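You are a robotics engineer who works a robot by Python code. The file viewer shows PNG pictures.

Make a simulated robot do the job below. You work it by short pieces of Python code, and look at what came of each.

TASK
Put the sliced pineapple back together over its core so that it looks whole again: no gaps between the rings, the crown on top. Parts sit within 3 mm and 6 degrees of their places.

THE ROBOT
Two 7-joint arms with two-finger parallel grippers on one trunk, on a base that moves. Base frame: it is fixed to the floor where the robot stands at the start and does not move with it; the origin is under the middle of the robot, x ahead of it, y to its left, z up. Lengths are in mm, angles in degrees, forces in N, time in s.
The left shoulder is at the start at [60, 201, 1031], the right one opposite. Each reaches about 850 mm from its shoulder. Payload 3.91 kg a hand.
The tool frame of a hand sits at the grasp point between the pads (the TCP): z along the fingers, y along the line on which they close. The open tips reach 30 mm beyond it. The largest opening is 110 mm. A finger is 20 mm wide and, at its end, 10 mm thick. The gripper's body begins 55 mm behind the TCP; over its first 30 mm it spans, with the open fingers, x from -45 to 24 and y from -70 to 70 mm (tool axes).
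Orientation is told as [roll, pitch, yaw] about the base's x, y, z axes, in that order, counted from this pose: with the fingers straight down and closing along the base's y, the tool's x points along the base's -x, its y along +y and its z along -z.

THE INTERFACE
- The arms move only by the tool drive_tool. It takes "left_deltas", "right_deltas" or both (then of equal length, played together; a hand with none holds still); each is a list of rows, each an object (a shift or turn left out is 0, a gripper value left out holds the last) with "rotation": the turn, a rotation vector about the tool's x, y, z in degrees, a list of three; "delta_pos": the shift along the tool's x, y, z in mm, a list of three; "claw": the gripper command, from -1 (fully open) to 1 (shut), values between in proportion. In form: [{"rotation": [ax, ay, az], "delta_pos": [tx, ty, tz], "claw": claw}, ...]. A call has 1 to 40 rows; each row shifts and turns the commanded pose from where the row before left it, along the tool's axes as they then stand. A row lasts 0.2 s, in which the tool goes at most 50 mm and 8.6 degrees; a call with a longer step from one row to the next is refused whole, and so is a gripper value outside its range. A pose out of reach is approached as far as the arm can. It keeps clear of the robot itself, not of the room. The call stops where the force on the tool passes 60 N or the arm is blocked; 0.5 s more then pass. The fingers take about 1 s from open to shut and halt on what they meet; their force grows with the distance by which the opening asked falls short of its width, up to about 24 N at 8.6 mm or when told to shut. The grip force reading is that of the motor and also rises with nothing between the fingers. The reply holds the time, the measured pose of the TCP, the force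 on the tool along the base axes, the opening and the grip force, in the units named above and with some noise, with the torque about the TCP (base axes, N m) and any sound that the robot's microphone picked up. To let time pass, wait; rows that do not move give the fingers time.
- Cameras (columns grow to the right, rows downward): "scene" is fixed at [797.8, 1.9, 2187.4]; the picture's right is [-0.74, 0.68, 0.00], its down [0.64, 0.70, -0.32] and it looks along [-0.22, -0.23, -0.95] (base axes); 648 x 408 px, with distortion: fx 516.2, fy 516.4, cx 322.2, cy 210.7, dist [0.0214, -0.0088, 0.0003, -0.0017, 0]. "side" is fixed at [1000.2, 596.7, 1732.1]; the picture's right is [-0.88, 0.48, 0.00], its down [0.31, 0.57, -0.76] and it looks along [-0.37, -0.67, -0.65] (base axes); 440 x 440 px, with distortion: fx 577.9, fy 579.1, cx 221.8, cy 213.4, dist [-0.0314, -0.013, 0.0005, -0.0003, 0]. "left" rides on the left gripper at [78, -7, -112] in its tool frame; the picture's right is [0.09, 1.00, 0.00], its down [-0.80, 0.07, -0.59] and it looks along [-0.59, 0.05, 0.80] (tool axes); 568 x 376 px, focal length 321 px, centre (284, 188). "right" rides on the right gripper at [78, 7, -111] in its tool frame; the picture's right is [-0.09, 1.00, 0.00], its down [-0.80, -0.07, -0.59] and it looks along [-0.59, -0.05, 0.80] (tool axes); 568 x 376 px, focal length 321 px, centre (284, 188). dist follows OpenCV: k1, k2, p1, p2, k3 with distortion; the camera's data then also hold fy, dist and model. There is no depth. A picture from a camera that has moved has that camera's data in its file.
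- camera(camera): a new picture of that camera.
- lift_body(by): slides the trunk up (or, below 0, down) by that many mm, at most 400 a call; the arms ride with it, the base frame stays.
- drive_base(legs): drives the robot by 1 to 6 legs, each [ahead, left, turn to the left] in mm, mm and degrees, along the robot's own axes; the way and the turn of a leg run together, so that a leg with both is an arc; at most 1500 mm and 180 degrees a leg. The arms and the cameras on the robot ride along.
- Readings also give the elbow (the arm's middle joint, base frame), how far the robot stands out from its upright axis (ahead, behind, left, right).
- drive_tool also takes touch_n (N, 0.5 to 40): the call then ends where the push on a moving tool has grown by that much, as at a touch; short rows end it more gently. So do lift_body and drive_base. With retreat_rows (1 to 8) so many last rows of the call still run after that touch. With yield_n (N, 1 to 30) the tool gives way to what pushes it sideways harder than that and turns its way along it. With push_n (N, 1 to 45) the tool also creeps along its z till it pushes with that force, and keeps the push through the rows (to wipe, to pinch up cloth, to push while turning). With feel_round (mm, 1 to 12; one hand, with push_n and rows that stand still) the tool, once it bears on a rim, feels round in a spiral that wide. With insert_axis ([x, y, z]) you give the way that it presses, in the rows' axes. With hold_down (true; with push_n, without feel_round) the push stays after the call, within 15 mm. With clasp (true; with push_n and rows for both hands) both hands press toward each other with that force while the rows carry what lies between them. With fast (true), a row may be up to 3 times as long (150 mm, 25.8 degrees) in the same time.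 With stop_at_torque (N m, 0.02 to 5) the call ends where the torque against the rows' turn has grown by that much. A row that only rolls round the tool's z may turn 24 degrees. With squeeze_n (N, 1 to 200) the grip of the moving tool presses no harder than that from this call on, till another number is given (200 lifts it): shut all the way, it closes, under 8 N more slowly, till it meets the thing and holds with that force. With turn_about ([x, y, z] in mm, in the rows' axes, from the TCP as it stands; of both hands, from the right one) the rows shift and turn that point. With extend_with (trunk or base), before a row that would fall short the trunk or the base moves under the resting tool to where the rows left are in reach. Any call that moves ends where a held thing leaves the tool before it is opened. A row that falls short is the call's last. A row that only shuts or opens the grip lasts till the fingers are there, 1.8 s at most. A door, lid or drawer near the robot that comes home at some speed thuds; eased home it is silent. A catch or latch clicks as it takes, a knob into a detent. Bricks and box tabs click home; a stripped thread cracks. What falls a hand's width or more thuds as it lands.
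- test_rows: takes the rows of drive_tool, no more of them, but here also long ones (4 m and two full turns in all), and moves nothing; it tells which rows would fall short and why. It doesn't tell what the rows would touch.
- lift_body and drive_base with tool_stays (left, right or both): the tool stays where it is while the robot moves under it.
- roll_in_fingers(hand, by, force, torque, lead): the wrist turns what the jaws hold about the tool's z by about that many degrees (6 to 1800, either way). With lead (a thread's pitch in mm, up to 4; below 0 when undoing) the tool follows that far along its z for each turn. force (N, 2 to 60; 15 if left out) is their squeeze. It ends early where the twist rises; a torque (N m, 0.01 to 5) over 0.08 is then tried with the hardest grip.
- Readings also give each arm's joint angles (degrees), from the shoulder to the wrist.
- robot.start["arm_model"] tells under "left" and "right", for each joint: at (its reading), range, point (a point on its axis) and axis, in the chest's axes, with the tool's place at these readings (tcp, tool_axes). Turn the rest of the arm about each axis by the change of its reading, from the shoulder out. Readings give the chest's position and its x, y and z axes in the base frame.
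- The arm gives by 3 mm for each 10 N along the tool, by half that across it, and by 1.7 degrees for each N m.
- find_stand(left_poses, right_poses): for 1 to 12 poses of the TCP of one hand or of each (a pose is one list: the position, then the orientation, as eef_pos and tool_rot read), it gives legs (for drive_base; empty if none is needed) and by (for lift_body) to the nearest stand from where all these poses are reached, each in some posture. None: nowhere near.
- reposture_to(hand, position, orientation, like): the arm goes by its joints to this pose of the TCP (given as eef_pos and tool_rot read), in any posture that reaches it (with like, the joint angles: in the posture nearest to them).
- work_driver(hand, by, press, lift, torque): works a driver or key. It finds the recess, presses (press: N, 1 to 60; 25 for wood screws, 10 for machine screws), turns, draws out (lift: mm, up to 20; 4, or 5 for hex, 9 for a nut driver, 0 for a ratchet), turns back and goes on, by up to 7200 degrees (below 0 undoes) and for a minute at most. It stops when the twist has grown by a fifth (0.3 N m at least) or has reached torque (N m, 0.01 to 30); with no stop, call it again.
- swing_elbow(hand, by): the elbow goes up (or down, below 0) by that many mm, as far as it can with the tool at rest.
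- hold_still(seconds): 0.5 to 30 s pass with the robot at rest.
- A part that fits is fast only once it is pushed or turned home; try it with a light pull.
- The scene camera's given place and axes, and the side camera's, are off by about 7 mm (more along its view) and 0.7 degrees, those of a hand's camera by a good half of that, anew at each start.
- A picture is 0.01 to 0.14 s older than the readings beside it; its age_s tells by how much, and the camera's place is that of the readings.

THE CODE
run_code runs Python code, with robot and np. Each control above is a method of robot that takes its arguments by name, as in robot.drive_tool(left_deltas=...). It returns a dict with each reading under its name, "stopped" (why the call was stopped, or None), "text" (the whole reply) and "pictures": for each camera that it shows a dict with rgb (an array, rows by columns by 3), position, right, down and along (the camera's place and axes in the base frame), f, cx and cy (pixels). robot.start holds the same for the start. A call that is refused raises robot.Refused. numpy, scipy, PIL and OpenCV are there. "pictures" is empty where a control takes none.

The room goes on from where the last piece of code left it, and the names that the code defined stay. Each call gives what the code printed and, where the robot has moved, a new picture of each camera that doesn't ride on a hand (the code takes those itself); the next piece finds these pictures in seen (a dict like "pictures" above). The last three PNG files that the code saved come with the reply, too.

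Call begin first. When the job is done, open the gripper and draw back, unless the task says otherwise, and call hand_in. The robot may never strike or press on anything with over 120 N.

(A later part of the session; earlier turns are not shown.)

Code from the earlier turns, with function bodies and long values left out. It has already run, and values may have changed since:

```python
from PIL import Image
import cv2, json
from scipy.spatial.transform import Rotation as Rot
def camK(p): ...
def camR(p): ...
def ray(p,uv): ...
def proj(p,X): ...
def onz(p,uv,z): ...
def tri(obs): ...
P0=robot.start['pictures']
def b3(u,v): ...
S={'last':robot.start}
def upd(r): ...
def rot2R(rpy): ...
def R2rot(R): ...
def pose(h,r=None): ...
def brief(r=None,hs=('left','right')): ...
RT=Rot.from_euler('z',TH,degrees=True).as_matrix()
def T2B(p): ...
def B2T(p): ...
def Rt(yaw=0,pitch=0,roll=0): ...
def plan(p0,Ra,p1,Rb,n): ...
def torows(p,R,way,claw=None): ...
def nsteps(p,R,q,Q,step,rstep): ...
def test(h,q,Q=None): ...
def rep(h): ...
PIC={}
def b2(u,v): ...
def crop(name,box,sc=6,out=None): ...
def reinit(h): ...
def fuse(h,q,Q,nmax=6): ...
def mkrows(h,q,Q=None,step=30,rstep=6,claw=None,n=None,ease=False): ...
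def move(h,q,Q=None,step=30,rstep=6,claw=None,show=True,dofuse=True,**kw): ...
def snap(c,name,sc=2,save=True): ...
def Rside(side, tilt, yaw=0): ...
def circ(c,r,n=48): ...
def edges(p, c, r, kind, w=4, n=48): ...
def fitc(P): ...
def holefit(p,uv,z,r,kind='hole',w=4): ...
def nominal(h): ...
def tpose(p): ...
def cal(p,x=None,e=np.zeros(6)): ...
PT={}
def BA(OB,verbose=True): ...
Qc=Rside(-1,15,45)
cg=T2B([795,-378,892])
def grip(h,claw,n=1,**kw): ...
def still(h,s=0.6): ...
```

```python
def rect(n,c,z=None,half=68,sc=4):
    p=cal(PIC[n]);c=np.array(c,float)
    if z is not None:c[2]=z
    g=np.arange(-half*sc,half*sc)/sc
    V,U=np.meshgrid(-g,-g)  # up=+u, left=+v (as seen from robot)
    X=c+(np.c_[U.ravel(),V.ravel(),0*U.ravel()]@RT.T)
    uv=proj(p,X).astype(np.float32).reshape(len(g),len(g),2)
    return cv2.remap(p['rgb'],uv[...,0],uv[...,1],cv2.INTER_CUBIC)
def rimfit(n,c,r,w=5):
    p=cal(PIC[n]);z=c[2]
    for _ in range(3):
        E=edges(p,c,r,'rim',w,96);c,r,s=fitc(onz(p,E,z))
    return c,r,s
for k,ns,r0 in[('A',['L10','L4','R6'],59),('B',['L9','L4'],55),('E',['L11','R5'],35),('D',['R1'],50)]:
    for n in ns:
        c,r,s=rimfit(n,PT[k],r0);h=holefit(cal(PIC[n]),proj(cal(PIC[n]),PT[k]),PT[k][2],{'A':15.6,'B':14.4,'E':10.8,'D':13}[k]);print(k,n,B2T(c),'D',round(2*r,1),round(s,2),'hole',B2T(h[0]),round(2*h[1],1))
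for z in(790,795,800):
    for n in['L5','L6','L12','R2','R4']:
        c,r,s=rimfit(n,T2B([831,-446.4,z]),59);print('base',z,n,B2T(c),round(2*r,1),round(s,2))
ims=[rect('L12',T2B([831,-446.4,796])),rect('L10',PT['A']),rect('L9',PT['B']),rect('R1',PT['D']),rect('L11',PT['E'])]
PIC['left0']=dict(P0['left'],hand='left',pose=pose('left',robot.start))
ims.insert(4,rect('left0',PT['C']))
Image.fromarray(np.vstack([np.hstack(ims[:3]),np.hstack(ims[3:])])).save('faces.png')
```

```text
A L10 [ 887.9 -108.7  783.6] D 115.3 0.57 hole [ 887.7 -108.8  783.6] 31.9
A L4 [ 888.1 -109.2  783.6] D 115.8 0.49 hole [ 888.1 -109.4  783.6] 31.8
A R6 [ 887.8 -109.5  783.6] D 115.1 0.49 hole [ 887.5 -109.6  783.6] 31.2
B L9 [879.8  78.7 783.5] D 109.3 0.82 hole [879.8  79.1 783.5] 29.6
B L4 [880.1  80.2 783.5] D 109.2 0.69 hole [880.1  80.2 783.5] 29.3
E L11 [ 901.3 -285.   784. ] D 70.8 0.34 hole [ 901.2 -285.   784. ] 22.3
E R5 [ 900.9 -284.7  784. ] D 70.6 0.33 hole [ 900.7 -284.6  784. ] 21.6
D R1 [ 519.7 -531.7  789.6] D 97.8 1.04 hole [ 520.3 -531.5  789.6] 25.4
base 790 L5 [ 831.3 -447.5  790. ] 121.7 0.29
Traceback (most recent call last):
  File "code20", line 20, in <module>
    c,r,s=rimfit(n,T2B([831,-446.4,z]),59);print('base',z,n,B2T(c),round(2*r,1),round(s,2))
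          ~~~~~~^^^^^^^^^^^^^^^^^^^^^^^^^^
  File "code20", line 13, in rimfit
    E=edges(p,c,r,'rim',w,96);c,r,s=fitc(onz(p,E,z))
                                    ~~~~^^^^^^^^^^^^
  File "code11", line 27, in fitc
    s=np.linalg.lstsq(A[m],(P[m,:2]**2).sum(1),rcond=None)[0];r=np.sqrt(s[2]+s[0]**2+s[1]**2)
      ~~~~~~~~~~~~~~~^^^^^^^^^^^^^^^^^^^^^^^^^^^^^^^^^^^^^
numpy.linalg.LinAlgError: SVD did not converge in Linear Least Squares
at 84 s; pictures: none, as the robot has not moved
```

```python
_edges=edges
def edges(*a,**k):
    with np.errstate(all='ignore'): E=_edges(*a,**k)
    return E[np.isfinite(E).all(1)]
for z in(790,795,800):
    for n in['L5','L6','L12','R2','R4']:
        c,r,s=rimfit(n,T2B([831,-446.4,z]),59);print('base',z,n,B2T(c),round(2*r,1),round(s,2))
ims=[rect('L12',T2B([831,-446.4,796])),rect('L10',PT['A']),rect('L9',PT['B']),rect('R1',PT['D']),rect('L11',PT['E'])]
PIC['left0']=dict(P0['left'],hand='left',pose=pose('left',robot.start))
ims.insert(4,rect('left0',PT['C']))
Image.fromarray(np.vstack([np.hstack(ims[:3]),np.hstack(ims[3:])])).save('faces.png')
```

```text
base 790 L5 [ 831.3 -447.5  790. ] 121.7 0.29
base 790 L6 [ 830.2 -448.2  790. ] 121.5 0.36
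base 790 L12 [ 829.9 -447.6  790. ] 121.9 0.38
base 790 R2 [ 831.5 -446.1  790. ] 121.5 0.27
base 790 R4 [ 830.5 -445.7  790. ] 121.6 0.27
base 795 L5 [ 830.2 -446.9  795. ] 120.4 0.29
base 795 L6 [ 830.4 -445.9  795. ] 120.1 0.39
base 795 L12 [ 830.1 -445.3  795. ] 120.0 0.38
base 795 R2 [ 830.6 -445.6  795. ] 120.2 0.29
base 795 R4 [ 830.6 -447.9  795. ] 119.9 0.29
base 800 L5 [ 829.1 -446.2  800. ] 119.0 0.31
base 800 L6 [ 830.6 -443.6  800. ] 118.6 0.37
base 800 L12 [ 830.3 -443.1  800. ] 118.1 0.39
base 800 R2 [ 829.7 -445.   800. ] 118.9 0.27
base 800 R4 [ 830.5 -450.1  800. ] 118.2 0.26
at 84 s; pictures: faces.png
```

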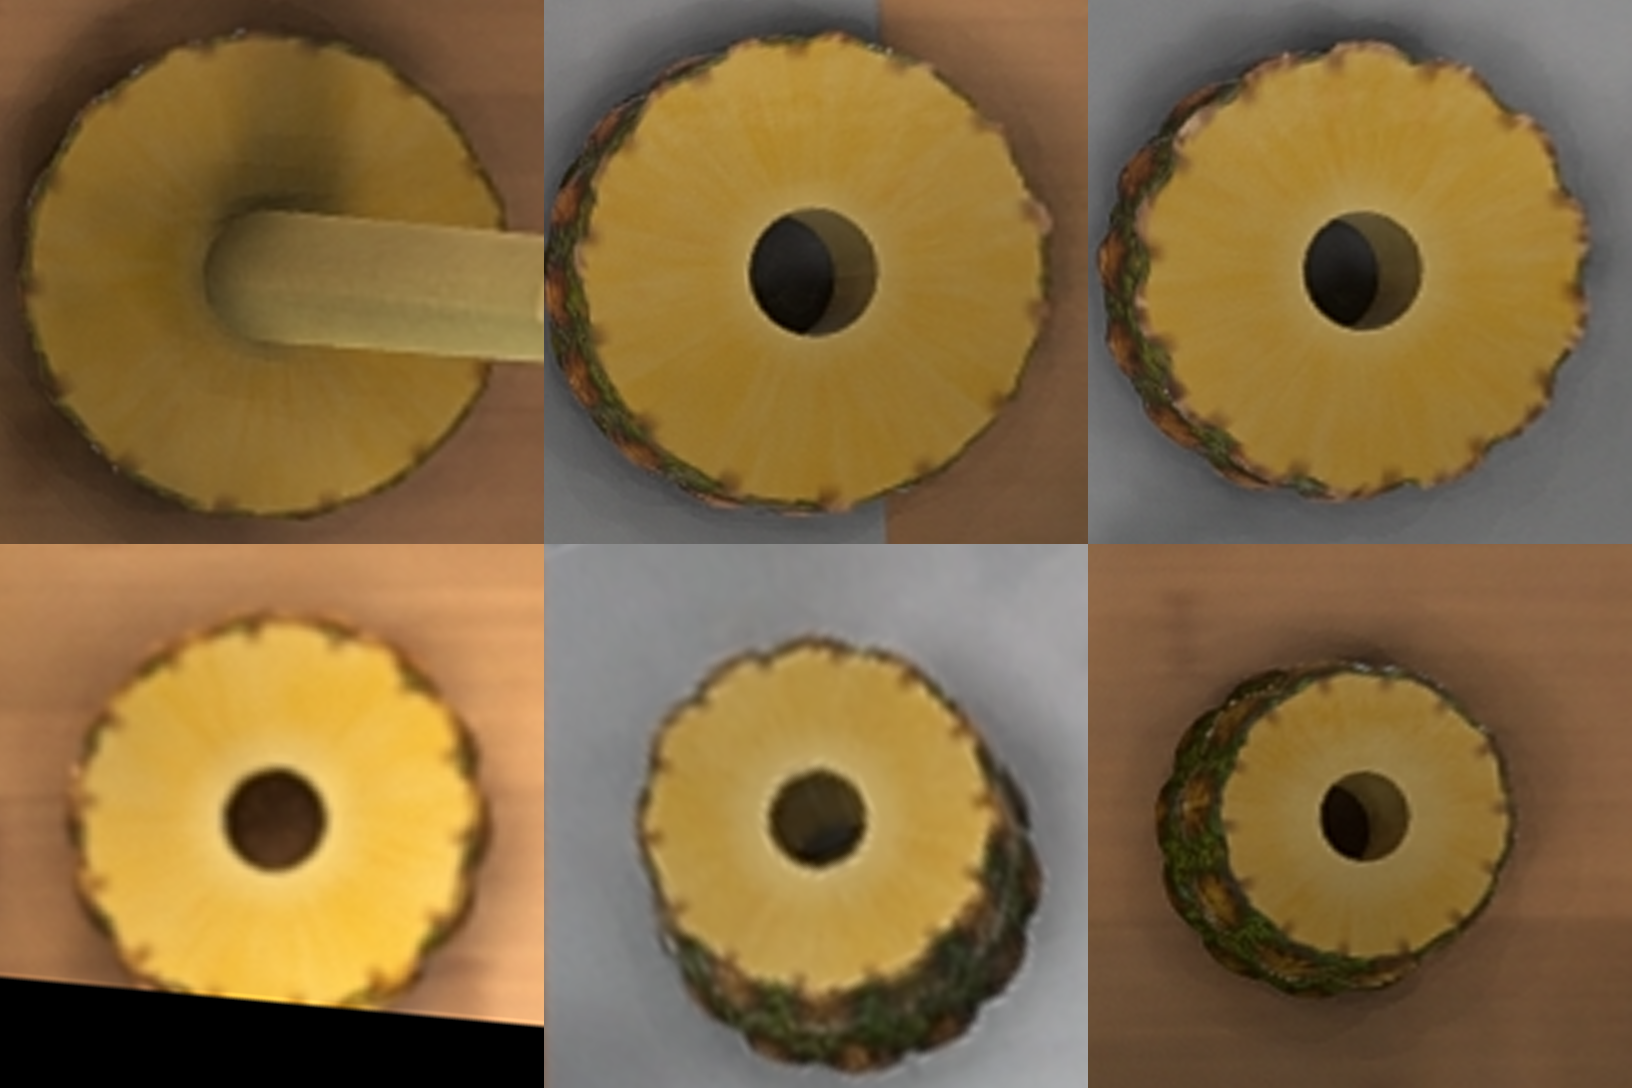

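```python
from scipy.ndimage import gaussian_filter1d
def polar(n,c,rs,N=720):
    p=cal(PIC[n]);a=np.radians(np.arange(N)*360/N)
    X=np.array(c)+(np.stack([np.outer(rs,np.cos(a)),np.outer(rs,np.sin(a)),np.zeros((len(rs),N))],-1).reshape(-1,3)@RT.T)
    uv=proj(p,X).astype(np.float32).reshape(len(rs),N,2)
    return cv2.remap(p['rgb'].astype(np.float32),uv[...,0],uv[...,1],cv2.INTER_CUBIC)
def streak(n,c,R):
    P=polar(n,c,np.linspace(.5,.88,30)*R)
    s=(P[...,2]/(P[...,0]+1)).mean(0)
    return gaussian_filter1d(s,1.5,mode='wrap')-gaussian_filter1d(s,25,mode='wrap')
views={'base':('L12',T2B([830.1,-446.2,793]),60.3),'base2':('R4',T2B([830.6,-447,793]),60.3),'A':('L10',T2B([887.8,-108.8,783.6]),57.7),'A2':('R6',T2B([887.6,-109.6,783.6]),57.7),'B':('L9',T2B([879.8,79,783.5]),54.6),'E':('L11',T2B([901.2,-285,784]),35.4)}
SS={k:streak(*v) for k,v in views.items()}
def xc(a,b):
    c=np.fft.irfft(np.fft.rfft(b)*np.conj(np.fft.rfft(a)))/np.sqrt((a*a).sum()*(b*b).sum())
    idx=[i for i in np.argsort(-c) if c[i]>=c[i-1] and c[i]>=c[(i+1)%len(c)]][:3]
    return [(i*360/len(c),round(c[i],2)) for i in idx]
for k in SS: print(k,xc(SS['A'],SS[k]))
rows=[]
for k,(n,c,R) in views.items():
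    P=polar(n,c,np.linspace(.45,1.08,110)*R,1440);q=P[...,2]/(P[...,0]+1);q=q-np.median(q,1,keepdims=True)
    rows.append(np.clip(P*1.25,0,255)[::-1]);rows.append(np.repeat(np.clip(128+q*1500,0,255)[::-2,:,None],3,2))
Image.fromarray(np.vstack(rows).astype(np.uint8)).save('polar.png')
```

```text
base [(np.float64(93.5), np.float32(0.39)), (np.float64(154.0), np.float32(0.31)), (np.float64(221.0), np.float32(0.18))]
base2 [(np.float64(348.0), np.float32(0.27)), (np.float64(155.5), np.float32(0.26)), (np.float64(279.5), np.float32(0.25))]
A [(np.float64(0.0), np.float32(1.0)), (np.float64(125.5), np.float32(0.53)), (np.float64(234.5), np.float32(0.53))]
A2 [(np.float64(0.0), np.float32(0.86)), (np.float64(234.5), np.float32(0.55)), (np.float64(108.5), np.float32(0.42))]
B [(np.float64(116.0), np.float32(0.34)), (np.float64(12.0), np.float32(0.3)), (np.float64(322.5), np.float32(0.25))]
E [(np.float64(182.0), np.float32(0.3)), (np.float64(271.5), np.float32(0.29)), (np.float64(36.0), np.float32(0.27))]
at 84 s; pictures: polar.png
```

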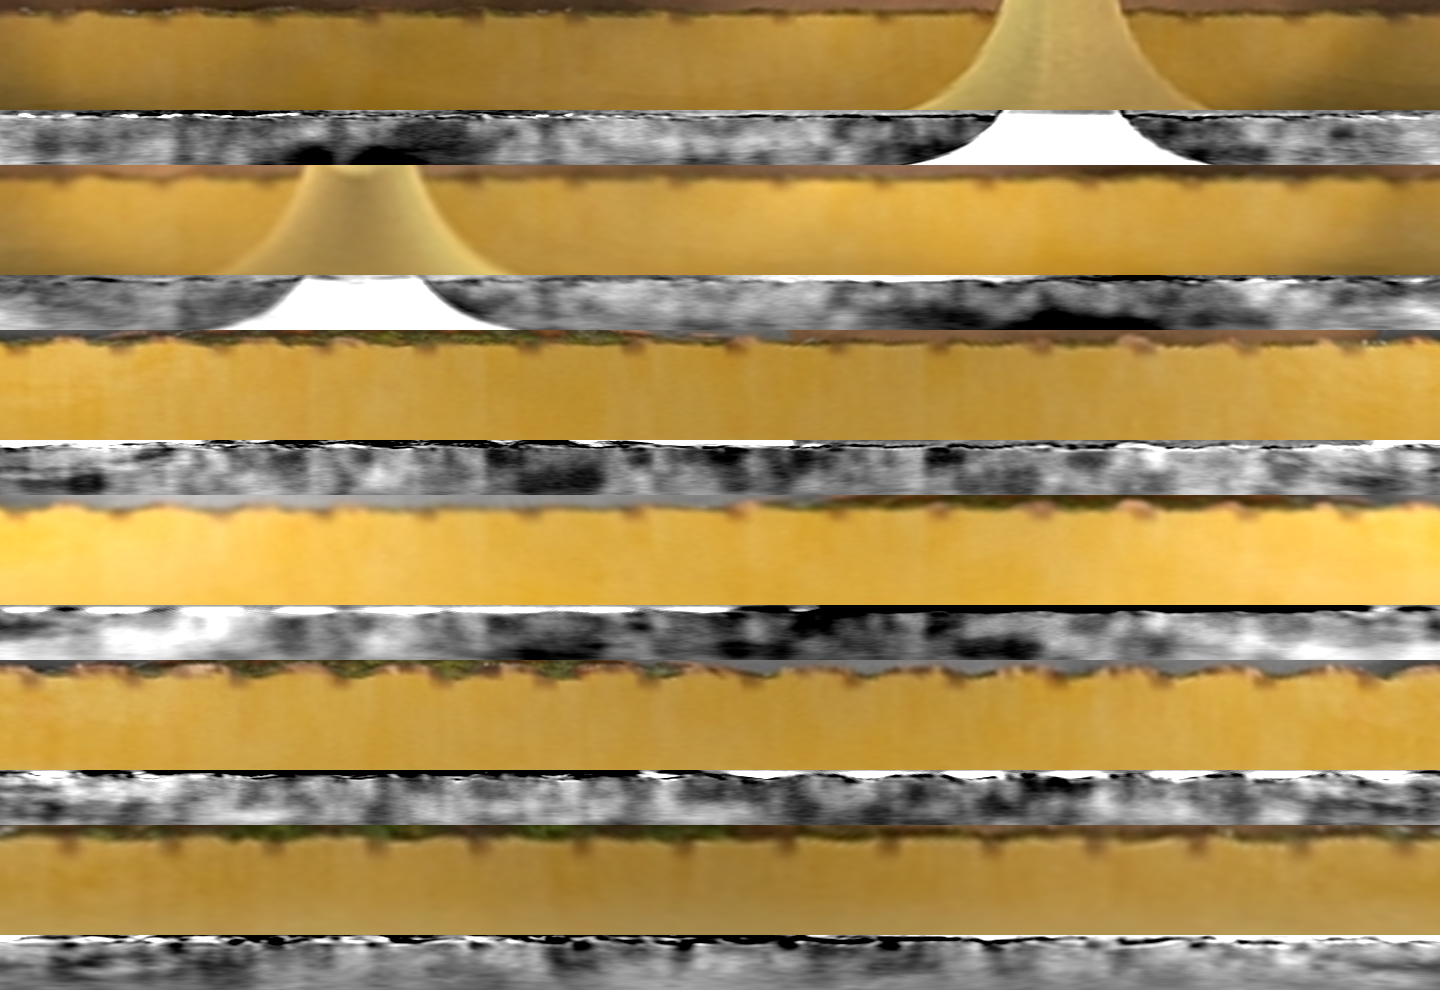

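```python
move('left',T2B([880,170,950]),Rside(1,25),show=False)
move('left',T2B([880,165,840]),Rside(1,25),step=20);snap('left','L13',save=False)
move('left',T2B([888,-25,845]),Rside(1,25),step=20);snap('left','L14',save=False)
crop('L13',(130,20,440,240),5);crop('L14',(130,20,440,240),5)
```

```text
left t 87.9 stop None posT [878.9 164.1 840.2] rotT [ -0.1 -25.1 -89.8] F_T [0.1 0.3 0. ] Tq [0.01, -0.02, 0.0] w 110.2 g 0.0 elbT [ 614.2  159.2 1168.9] q [34.3, 74.2, 11.8, 35.4, -7.4, 73.4, -118.5] chz 1145.1
left t 90.8 stop None posT [886.8 -26.5 845.3] rotT [ -0.1 -25.1 -89.8] F_T [-1.1  0.2  0.1] Tq [0.0, -0.01, -0.02] w 110.2 g 0.1 elbT [ 640.8   99.2 1224.9] q [19.8, 68.6, 11.5, 61.2, -7.5, 52.2, -100.7] chz 1145.2
at 91 s; pictures: scene, side, L13_c.png, L14_c.png
```

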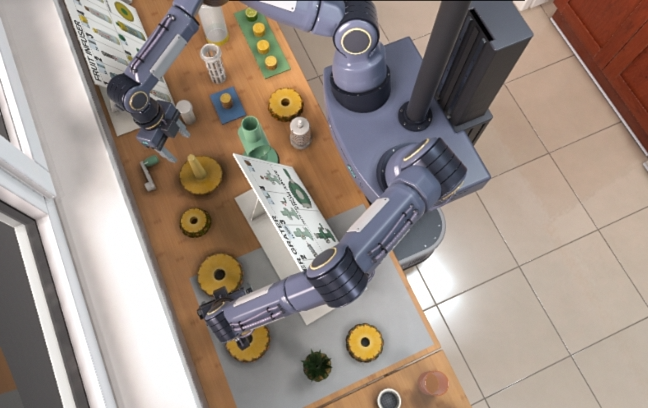

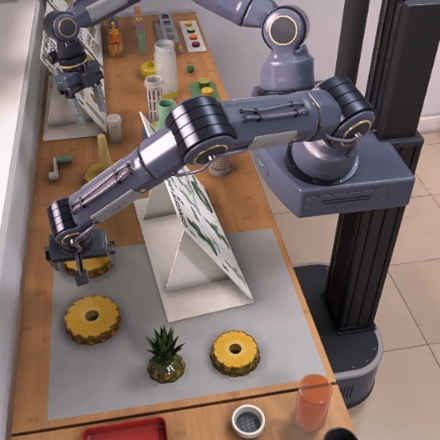

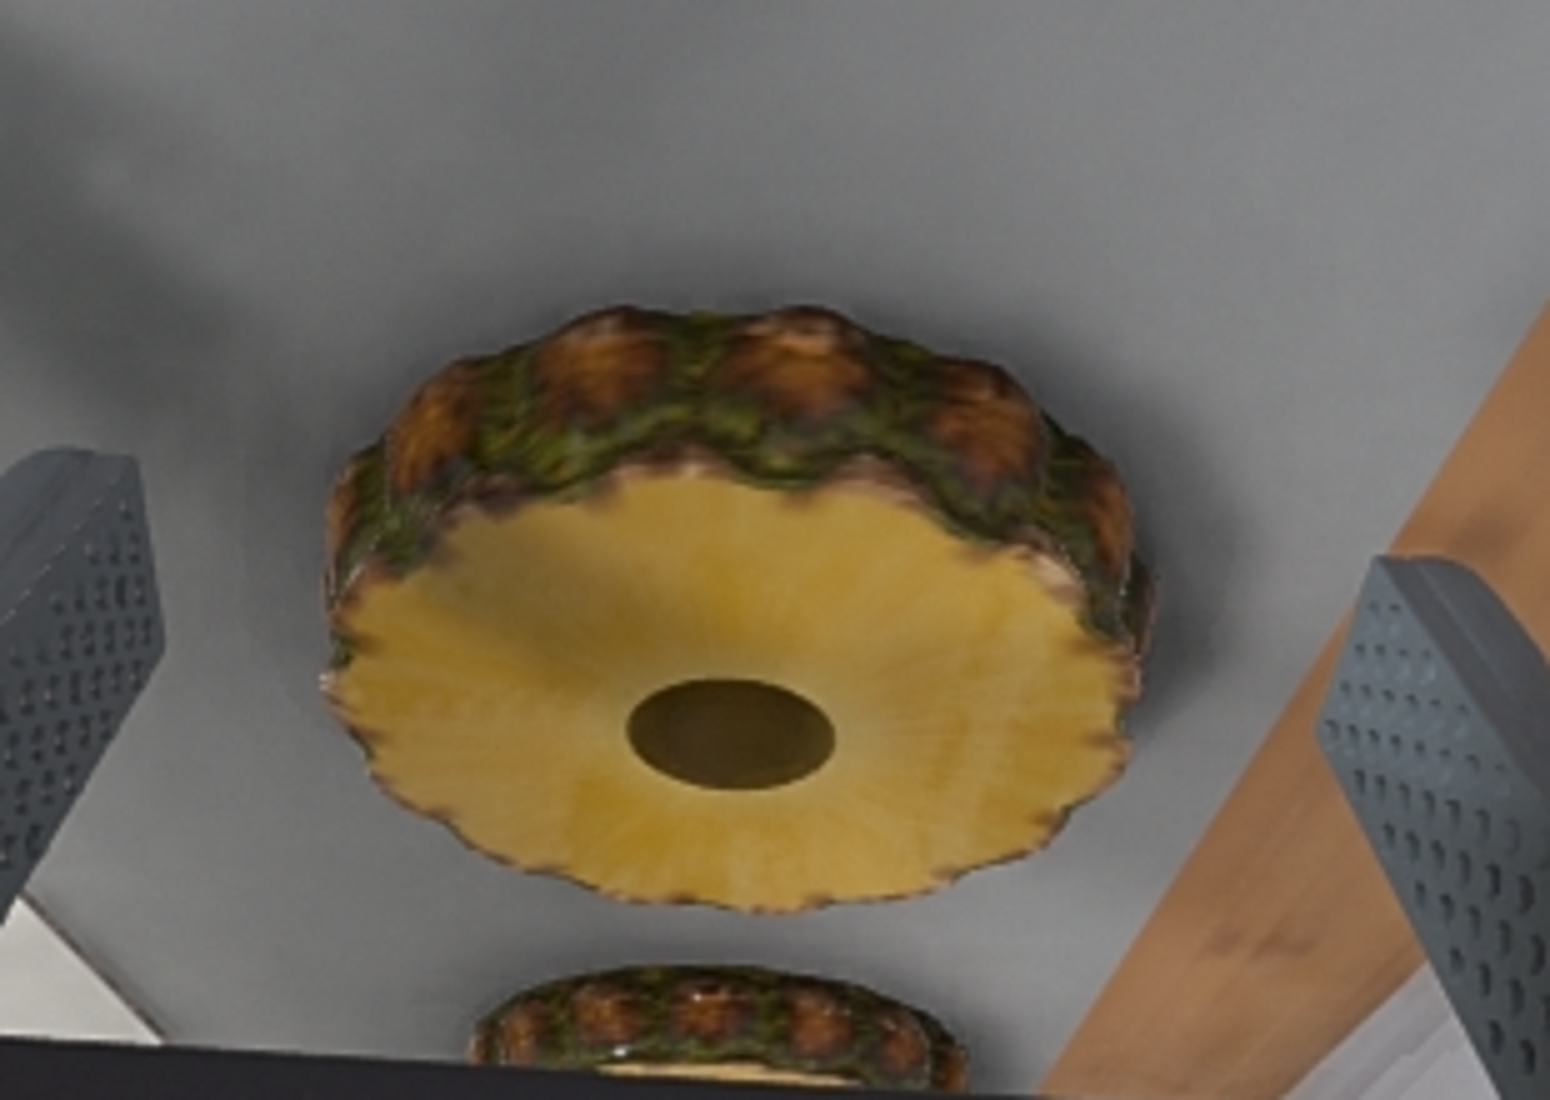

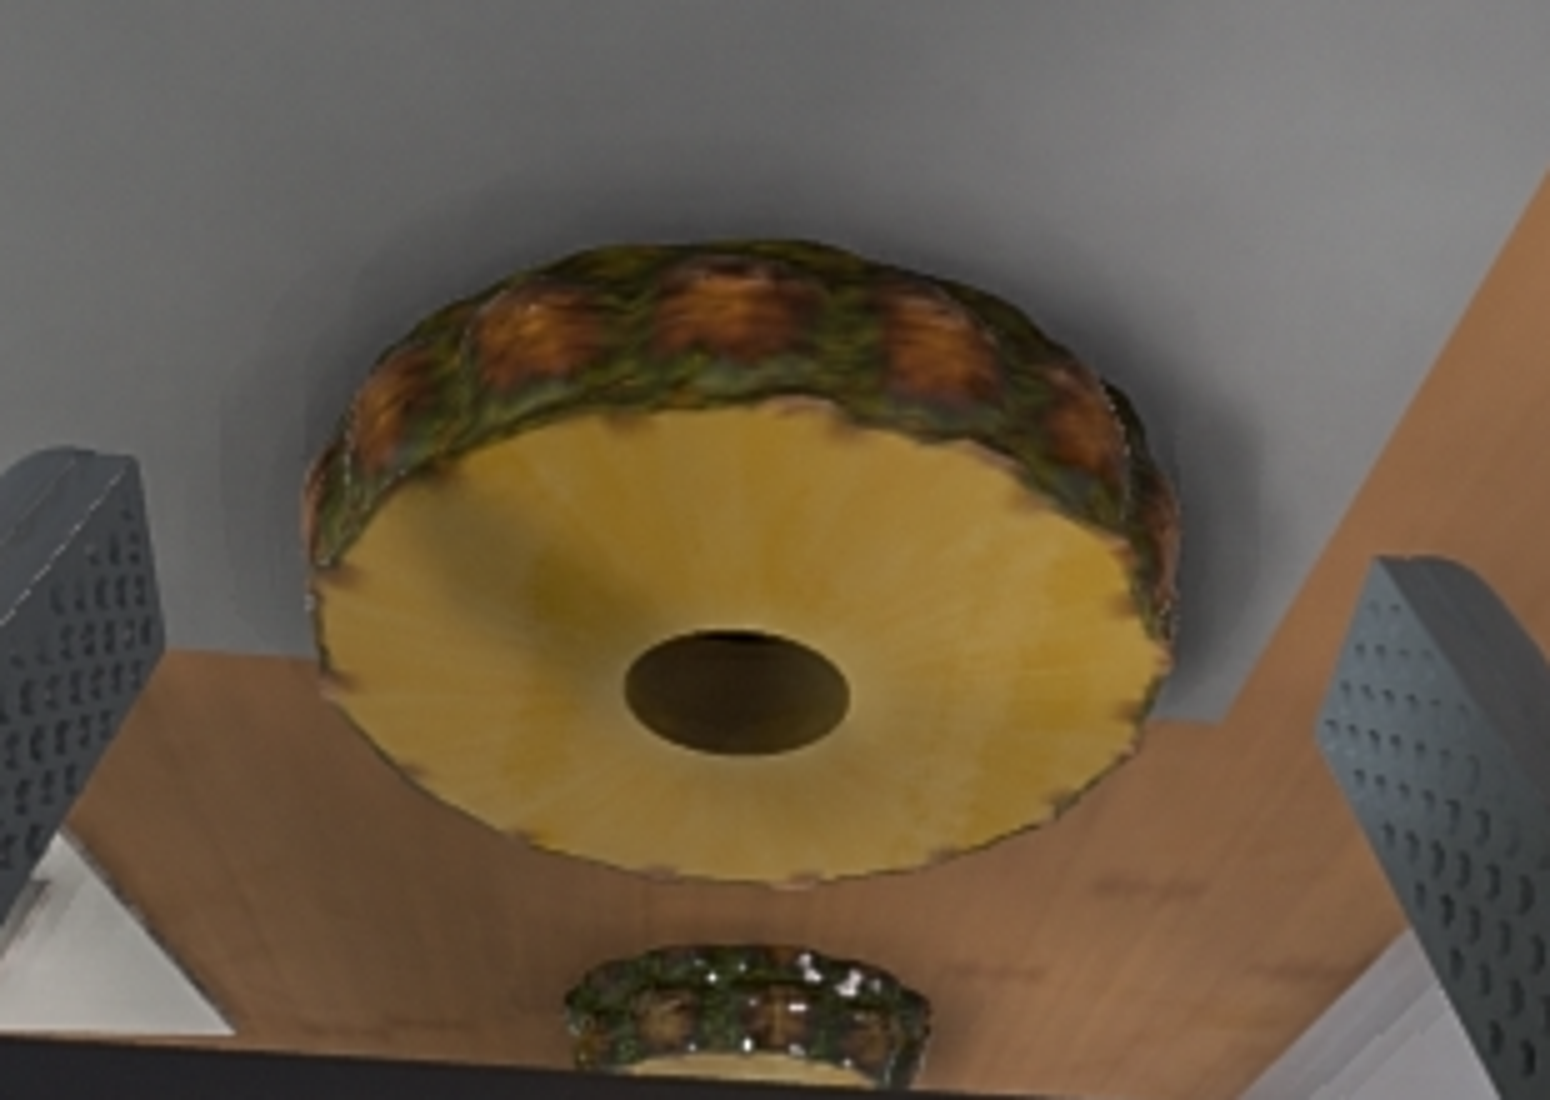

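```python
def segd(a,b,c,d):
    s=np.linspace(0,1,60)[:,None];A=a+(b-a)*s;B=c+(d-c)*s
    return np.linalg.norm(A[:,None]-B[None],axis=2).min()
OBS={'signtop':(PT['signTL'],PT['signTR'],2),'signL':(PT['signTL'],T2B([585,-330,765]),2),'signR':(PT['signTR'],PT['signBR'],2),
'green':(T2B([663,-392,998]),T2B([663,-392,800]),24),'barrel':(T2B([663,-430,895]),T2B([663,-350,895]),42),'white':(T2B([807,-600,842]),T2B([807,-600,770]),22),
'sign2':(PT['sign2'],T2B([825,-628,765]),2),'sign2top':(PT['sign2'],T2B([987,-1100,1022]),2),'sill':(T2B([1040,-900,990]),T2B([1040,400,990]),10),'drum':(T2B([522,-407,850]),T2B([522,-407,770]),30)}
def shoulder(h,r=None):
    r=r or S['last'];return np.array(r['chest position'])+np.array(r['chest axes']).T@np.array([59,201 if h=='left' else -201,0.])
def predelbow(h,q,Q):
    s=shoulder(h);w=q-205*Q[:,2];e0=np.array(S['last'][h+'_elbow']);p,R=pose(h);w0=p-205*R[:,2]
    def fr(w):
        d=np.linalg.norm(w-s);a=(w-s)/d;up=np.array([0,0,1.])-a*a[2];up/=np.linalg.norm(up);return d,a,up,np.cross(a,up)
    d,a,up,sd=fr(w0);ang=np.arctan2((e0-s)@sd,(e0-s)@up)
    d,a,up,sd=fr(w);x=(338**2-312**2+d*d)/(2*d);y=np.sqrt(max(338**2-x*x,0))
    return s+a*x+y*(up*np.cos(ang)+sd*np.sin(ang)),d,np.degrees(ang)
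def clear(h,q=None,Q=None,pr=True):
    if q is None: q,Q=pose(h)
    e,d,ang=predelbow(h,q,Q);w=q-205*Q[:,2];s=shoulder(h)
    tp=lambda x,y,z:q+Q@np.array([x,y,z],float)
    parts={'upper':(s,e,62),'fore':(e,w,52),'wrist':(w,tp(0,0,-110),56),'body':(tp(-5,-55,-80),tp(-5,55,-80),35),'bump':(tp(-30,0,-70),tp(-30,0,-100),20),'cam':(tp(80,0,-115),tp(60,0,-130),28),'f1':(tp(0,-60,20),tp(0,-60,-50),14),'f2':(tp(0,60,20),tp(0,60,-50),14)}
    L=sorted((segd(a,b,c,dd)-r-r2,pn,on) for pn,(a,b,r) in parts.items() for on,(c,dd,r2) in OBS.items())
    if pr: print(h,'reach',round(d),'swivel',round(ang),'elb',B2T(e),[(round(x),a,b) for x,a,b in L[:3]])
    return L[0][0]
clear('left');clear('right')
def unwrap(n,c,zb,zt,rb,rt,N=1440,H=80,lim=60):
    p=cal(PIC[n]);a=np.radians(np.arange(N)*360/N);s=np.linspace(1.1,-.1,H)
    rs=rb+(rt-rb)*s;zs=zb+(zt-zb)*s
    X=np.stack([np.outer(rs,np.cos(a)),np.outer(rs,np.sin(a)),np.repeat(zs[:,None],N,1)],-1).reshape(-1,3)@RT.T+[c[0],c[1],0]
    uv=proj(p,X).astype(np.float32).reshape(H,N,2)
    im=cv2.remap(p['rgb'],uv[...,0],uv[...,1],cv2.INTER_CUBIC)
    d=B2T(p['position']-c);az=np.arctan2(d[1],d[0]);m=np.abs((a-az+np.pi)%(2*np.pi)-np.pi)>np.radians(lim)
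    im[:,m]=0
    return im
rows=[unwrap(n,PT['A'],761.5,783.6,61.5,58.5) for n in['L14','L13','R6','R8','R9','L3','R2']]
Image.fromarray(np.clip(np.vstack(rows)*1.6,0,255).astype(np.uint8)).save('uw.png')
```

```text
left reach 561 swivel -31 elb [ 643.7   98.8 1222.7] [(76, 'body', 'sill'), (79, 'fore', 'signtop'), (84, 'fore', 'signR')]
right reach 544 swivel 62 elb [ 626.9 -608.6 1249.4] [(102, 'cam', 'sill'), (109, 'f2', 'barrel'), (110, 'body', 'sill')]
at 91 s; pictures: uw.png
```

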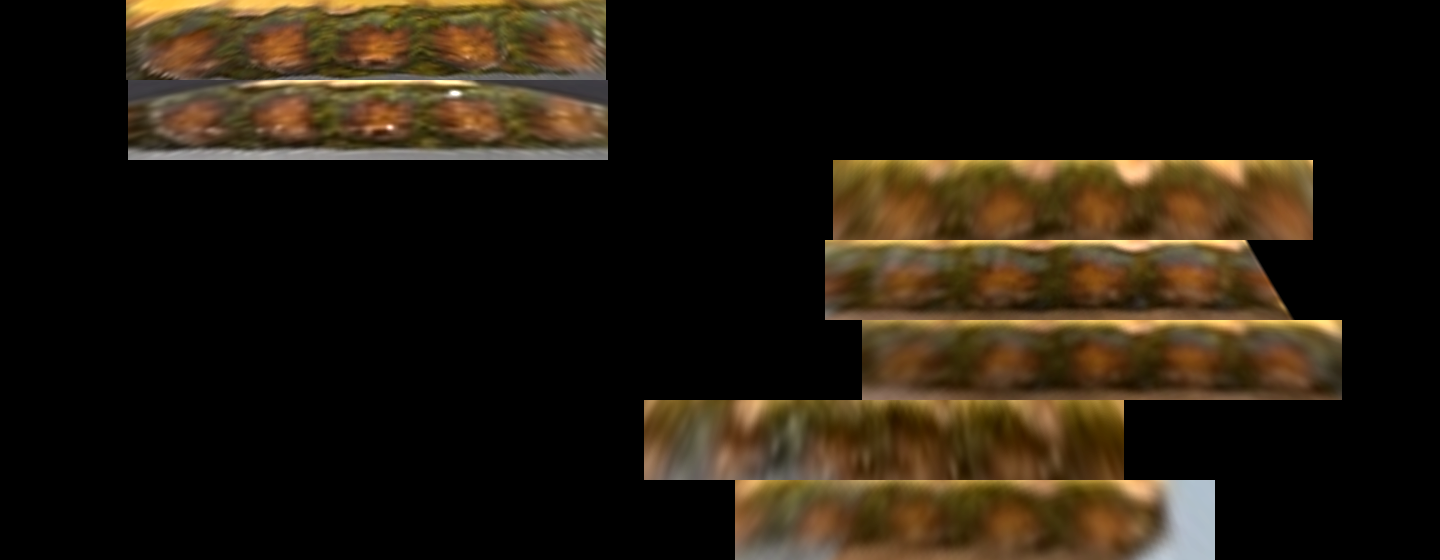

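```python
TILT=15
def clasp_pose(h,c,gap,yaw=0):
    # c: table-frame point (u,v,z of TCP); gap: TCP distance from the centre
    s=1 if h=='left' else -1
    d=Rot.from_euler('z',yaw,degrees=True).as_matrix()@np.array([0,s*gap,0.])
    return T2B(np.array(c,float)+d),Rside(s,TILT,yaw)
for nm,c in[('A',(888,-109.5,798)),('Aup',(888,-109.5,965)),('over',(835.5,-402.5,965)),('down',(835.5,-402.5,830)),('B',(880,80,798))]:
    print(nm)
    for h in('left','right'): clear(h,*clasp_pose(h,c,70))
```

```text
A
left reach 563 swivel -31 elb [ 659.9   72.6 1200.5] [(60, 'fore', 'signtop'), (79, 'fore', 'signR'), (86, 'wrist', 'sill')]
right reach 600 swivel 62 elb [ 685.6 -432.2 1124.5] [(13, 'fore', 'signL'), (13, 'fore', 'signtop'), (43, 'fore', 'green')]
Aup
left reach 543 swivel -31 elb [ 618.5   76.3 1307.1] [(66, 'body', 'sill'), (68, 'f2', 'sill'), (100, 'body', 'signtop')]
right reach 581 swivel 62 elb [ 677.3 -454.6 1223.4] [(66, 'body', 'sill'), (68, 'f1', 'sill'), (78, 'body', 'signtop')]
over
left reach 541 swivel -31 elb [ 641.4  -83.4 1308.8] [(14, 'body', 'signL'), (14, 'body', 'signtop'), (29, 'f1', 'signL')]
right reach 493 swivel 62 elb [ 576.  -672.5 1254.6] [(73, 'f2', 'barrel'), (97, 'f2', 'green'), (100, 'body', 'green')]
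down
left reach 553 swivel -31 elb [ 671.2 -103.1 1226.2] [(34, 'fore', 'signtop'), (46, 'body', 'barrel'), (48, 'wrist', 'signtop')]
right reach 507 swivel 62 elb [ 601.8 -669.5 1176.3] [(36, 'cam', 'white'), (55, 'body', 'barrel'), (61, 'cam', 'sign2')]
B
left reach 606 swivel -31 elb [ 623.1  149.9 1164.9] [(58, 'fore', 'signtop'), (58, 'fore', 'signR'), (94, 'wrist', 'sill')]
right reach 684 swivel 62 elb [ 623.9 -238.1 1067.8] [(-36, 'fore', 'signtop'), (44, 'upper', 'signtop'), (74, 'upper', 'signL')]
at 91 s; pictures: none, as the robot has not moved
```

```python
YW=-8
W=60
CL=1-W/55
move('left',*clasp_pose('left',(888,-109.5,900),110,YW),claw=CL);clear('left')
move('right',T2B([880,-330,1030]),Rside(-1,15,10),claw=CL,squeeze_n=200);clear('right')
r=upd(robot.swing_elbow(hand='right',by=90));rep('right');clear('right')
move('right',*clasp_pose('right',(888,-109.5,930),95,YW));clear('right')
clear('right',*clasp_pose('right',(888,-109.5,798),70,YW))
```

```text
left t 92.0 stop None posT [902.6  -2.8 899.9] rotT [  0.1 -15.2 -98.2] F_T [-0.7 -0.4  0. ] Tq [-0.01, 0.01, -0.03] w 59.8 g 0.0 elbT [ 640.    75.3 1260.7] q [14.1, 63.9, 7.6, 57.3, -13.9, 60.7, -101.6] chz 1145.2
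left reach 572 swivel -26 elb [ 643.2   74.5 1257.8] [(37, 'body', 'sill'), (63, 'f2', 'sill'), (68, 'wrist', 'sill')]
right t 93.6 stop None posT [ 880.3 -331.4 1030.7] rotT [ -0.1 -14.6 100.1] F_T [-0.8 -0.7 -0.2] Tq [-0.02, 0.03, 0.01] w 59.7 g 0.1 elbT [ 633.8 -563.1 1278.9] q [12.1, 60.9, 45.5, 64.7, -45.3, 74.7, -67.2] chz 1146.1
right reach 550 swivel 59 elb [ 638.3 -561.3 1278.8] [(76, 'f2', 'signL'), (76, 'f2', 'signtop'), (80, 'f1', 'sill')]
right t 95.3 stop None posT [ 878.6 -330.4 1029.1] rotT [  0.  -14.6 100.2] F_T [-0.2 -0.7 -0.3] Tq [-0.03, -0.01, 0.01] w 59.7 g 0.1 elbT [ 610.5 -472.7 1349.5] q [-10.1, 53.0, -1.2, 64.8, -4.5, 65.4, -88.4] chz 1145.4
right reach 548 swivel 19 elb [ 616.3 -472.3 1351.4] [(74, 'f2', 'signL'), (74, 'f2', 'signtop'), (82, 'f1', 'sill')]
right t 97.0 stop None posT [ 874.1 -202.7  928.2] rotT [  0.  -14.9  82.2] F_T [-0.9 -0.6  0.2] Tq [0.0, 0.0, 0.0] w 59.7 g 0.1 elbT [ 638.4 -387.5 1305. ] q [-21.1, 67.9, -4.8, 64.1, -1.7, 47.7, -62.1] chz 1145.6
right reach 552 swivel 15 elb [ 643.2 -384.7 1300.9] [(61, 'body', 'signtop'), (70, 'body', 'sill'), (85, 'f1', 'sill')]
right reach 584 swivel 15 elb [ 669.9 -354.  1200.7] [(26, 'fore', 'signtop'), (28, 'fore', 'signL'), (92, 'wrist', 'signtop')]
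at 97 s; pictures: scene, side
```

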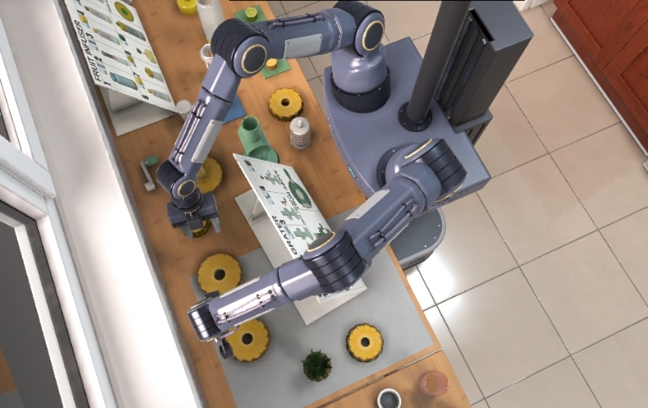

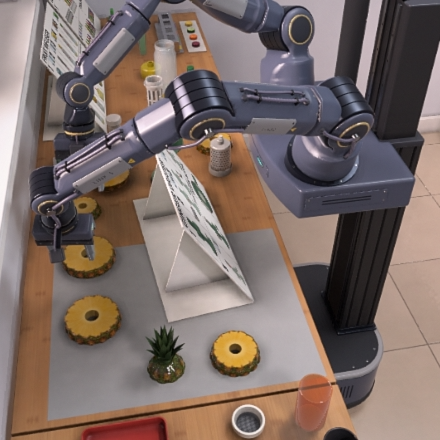

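```python
for yw in(-8,0,8,16):
    print(yw)
    for h in('left','right'): clear(h,*clasp_pose(h,(888,-109.5,798),72,yw))
for yw in(-16,-8,0):
  print(yw)
  for c in[(835.5,-402.5,965),(835.5,-402.5,830)]:
    for h in('left','right'): clear(h,*clasp_pose(h,c,72,yw))
```

```text
-8
left reach 579 swivel -26 elb [ 668.3   55.  1194.6] [(65, 'fore', 'signtop'), (69, 'wrist', 'sill'), (73, 'fore', 'sill')]
right reach 583 swivel 15 elb [ 670.1 -355.3 1201.6] [(26, 'fore', 'signtop'), (28, 'fore', 'signL'), (91, 'wrist', 'signtop')]
0
left reach 562 swivel -26 elb [ 663.4   63.1 1207.3] [(64, 'fore', 'signtop'), (84, 'fore', 'signR'), (86, 'wrist', 'sill')]
right reach 598 swivel 15 elb [ 672.2 -354.7 1186.6] [(28, 'fore', 'signtop'), (29, 'fore', 'signL'), (86, 'wrist', 'sill')]
8
left reach 546 swivel -26 elb [ 658.8   69.2 1218.4] [(60, 'fore', 'signtop'), (81, 'fore', 'signR'), (103, 'wrist', 'sill')]
right reach 614 swivel 15 elb [ 673.2 -351.8 1167.4] [(25, 'fore', 'signtop'), (25, 'fore', 'signL'), (69, 'wrist', 'sill')]
16
left reach 529 swivel -26 elb [ 654.8   73.1 1228.3] [(54, 'fore', 'signtop'), (78, 'fore', 'signR'), (104, 'wrist', 'signtop')]
right reach 631 swivel 15 elb [ 672.2 -346.1 1141.4] [(16, 'fore', 'signtop'), (16, 'fore', 'signL'), (52, 'wrist', 'sill')]
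-16
left reach 573 swivel -26 elb [ 647.5 -105.8 1292.2] [(40, 'body', 'signL'), (40, 'body', 'signtop'), (54, 'f1', 'signL')]
right reach 458 swivel 15 elb [ 575.4 -544.5 1377.5] [(55, 'f2', 'barrel'), (73, 'body', 'green'), (75, 'f2', 'green')]
left reach 584 swivel -26 elb [ 672.  -122.5 1208.7] [(48, 'fore', 'signtop'), (67, 'fore', 'signL'), (75, 'body', 'barrel')]
right reach 473 swivel 15 elb [ 635.9 -552.7 1291. ] [(28, 'body', 'barrel'), (35, 'cam', 'white'), (44, 'f2', 'barrel')]
-8
left reach 556 swivel -26 elb [ 642.   -98.2 1305.5] [(26, 'body', 'signL'), (26, 'body', 'signtop'), (41, 'f1', 'signL')]
right reach 475 swivel 15 elb [ 584.2 -544.  1368.8] [(63, 'f2', 'barrel'), (86, 'f2', 'green'), (87, 'body', 'green')]
left reach 567 swivel -26 elb [ 670.5 -116.5 1222.3] [(43, 'fore', 'signtop'), (60, 'fore', 'signL'), (61, 'body', 'barrel')]
right reach 489 swivel 15 elb [ 640.2 -551.5 1283.1] [(31, 'cam', 'white'), (42, 'body', 'barrel'), (57, 'f2', 'barrel')]
0
left reach 539 swivel -26 elb [ 636.4  -93.  1316.9] [(14, 'body', 'signL'), (14, 'body', 'signtop'), (29, 'f1', 'signL')]
right reach 493 swivel 15 elb [ 593.5 -542.2 1359.4] [(74, 'f2', 'barrel'), (99, 'f2', 'green'), (101, 'body', 'green')]
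left reach 552 swivel -26 elb [ 668.3 -112.9 1233.7] [(34, 'fore', 'signtop'), (46, 'body', 'barrel'), (48, 'wrist', 'signtop')]
right reach 506 swivel 15 elb [ 645.2 -548.7 1274.3] [(35, 'cam', 'white'), (56, 'body', 'barrel'), (60, 'cam', 'sign2')]
at 97 s; pictures: none, as the robot has not moved
```

```python
cA=np.array([887.8,-109.3])
move('right',*clasp_pose('right',(*cA,860),88,YW),step=15);clear('right')
move('right',*clasp_pose('right',(*cA,812),86,YW),step=8,touch_n=6);clear('right')
move('left',*clasp_pose('left',(*cA,850),86,YW),step=15)
move('left',*clasp_pose('left',(*cA,805),86,YW),step=8,touch_n=6);clear('left')
for z in(800,798,796,794,792,790,788):
    r=move('left',*clasp_pose('left',(*cA,z),86,YW),show=False);r=upd(robot.hold_still(seconds=0.5))
    print(z,B2T(r['left_eef_pos']),r['left_wrist_force'],r['left_wrist_torque'])
    if r['left_wrist_force'][2]>2.5: break
move('left',*clasp_pose('left',(*cA,803),86,YW))
snap('left','L15');snap('right','R10')
```

```text
right t 98.4 stop None posT [ 875.6 -196.6  859. ] rotT [  0.  -14.9  82.3] F_T [-0.1 -0.1 -0.4] Tq [0.01, -0.01, 0.01] w 59.7 g 0.0 elbT [ 654.1 -373.6 1257.9] q [-19.0, 76.5, -4.2, 60.4, -2.2, 42.7, -63.0] chz 1145.6
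right reach 562 swivel 14 elb [ 660.2 -370.8 1254.8] [(64, 'fore', 'signtop'), (65, 'fore', 'signL'), (79, 'body', 'sill')]
right t 100.7 stop None posT [ 875.6 -194.2  811.3] rotT [  0.  -14.9  82.3] F_T [-0.6 -0.8  1.3] Tq [0.02, 0.0, 0.02] w 59.7 g 0.1 elbT [ 663.7 -367.7 1218.9] q [-17.2, 82.7, -3.9, 56.8, -2.6, 40.0, -63.9] chz 1145.6
right reach 573 swivel 15 elb [ 669.6 -365.7 1218.1] [(34, 'fore', 'signtop'), (35, 'fore', 'signL'), (86, 'wrist', 'signtop')]
left t 101.9 stop None posT [899.3 -25.5 850.8] rotT [ -0.1 -14.9 -98.2] F_T [ 0.3  0.1 -0.5] Tq [0.02, 0.02, 0.01] w 59.8 g 0.0 elbT [ 651.7   63.8 1231.8] q [13.3, 69.3, 6.9, 57.2, -14.7, 55.4, -100.1] chz 1145.6
left t 104.8 stop None posT [899.7 -24.4 802.7] rotT [  0.  -14.9 -98.2] F_T [-1.5 -0.2 -0.2] Tq [0.01, -0.02, 0.03] w 59.8 g 0.0 elbT [ 662.9   65.  1197.8] q [14.7, 75.1, 6.7, 53.7, -15.2, 53.0, -101.5] chz 1145.6
left reach 581 swivel -27 elb [ 665.4   64.  1194.6] [(67, 'fore', 'signtop'), (67, 'wrist', 'sill'), (71, 'fore', 'sill')]
800 [898.2 -23.5 800.3] [0.4, 0.6, -0.6] [0.0, 0.02, -0.03]
798 [899.9 -25.1 797.5] [0.5, 0.1, 0.5] [0.0, 0.02, 0.0]
796 [900.2 -25.3 795.4] [-0.2, -0.4, 0.4] [-0.02, 0.01, 0.01]
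794 [900.3 -23.3 793.7] [0.1, -0.3, 0.4] [-0.02, 0.03, 0.06]
792 [899.7 -22.7 792. ] [0.4, 1.1, -0.1] [0.02, 0.0, -0.01]
790 [899.9 -23.8 791.2] [-0.8, 0.8, 4.3] [0.0, -0.01, -0.01]
left t 111.5 stop None posT [900.4 -24.9 803. ] rotT [  0.  -14.9 -98.2] F_T [ 0.2 -0.5 -0.1] Tq [-0.03, -0.03, 0.0] w 59.9 g 0.1 elbT [ 664.    61.2 1197.8] q [14.6, 75.3, 6.8, 53.6, -15.3, 52.9, -101.4] chz 1145.5
at 111 s; pictures: scene, side, L15.png, R10.png
```

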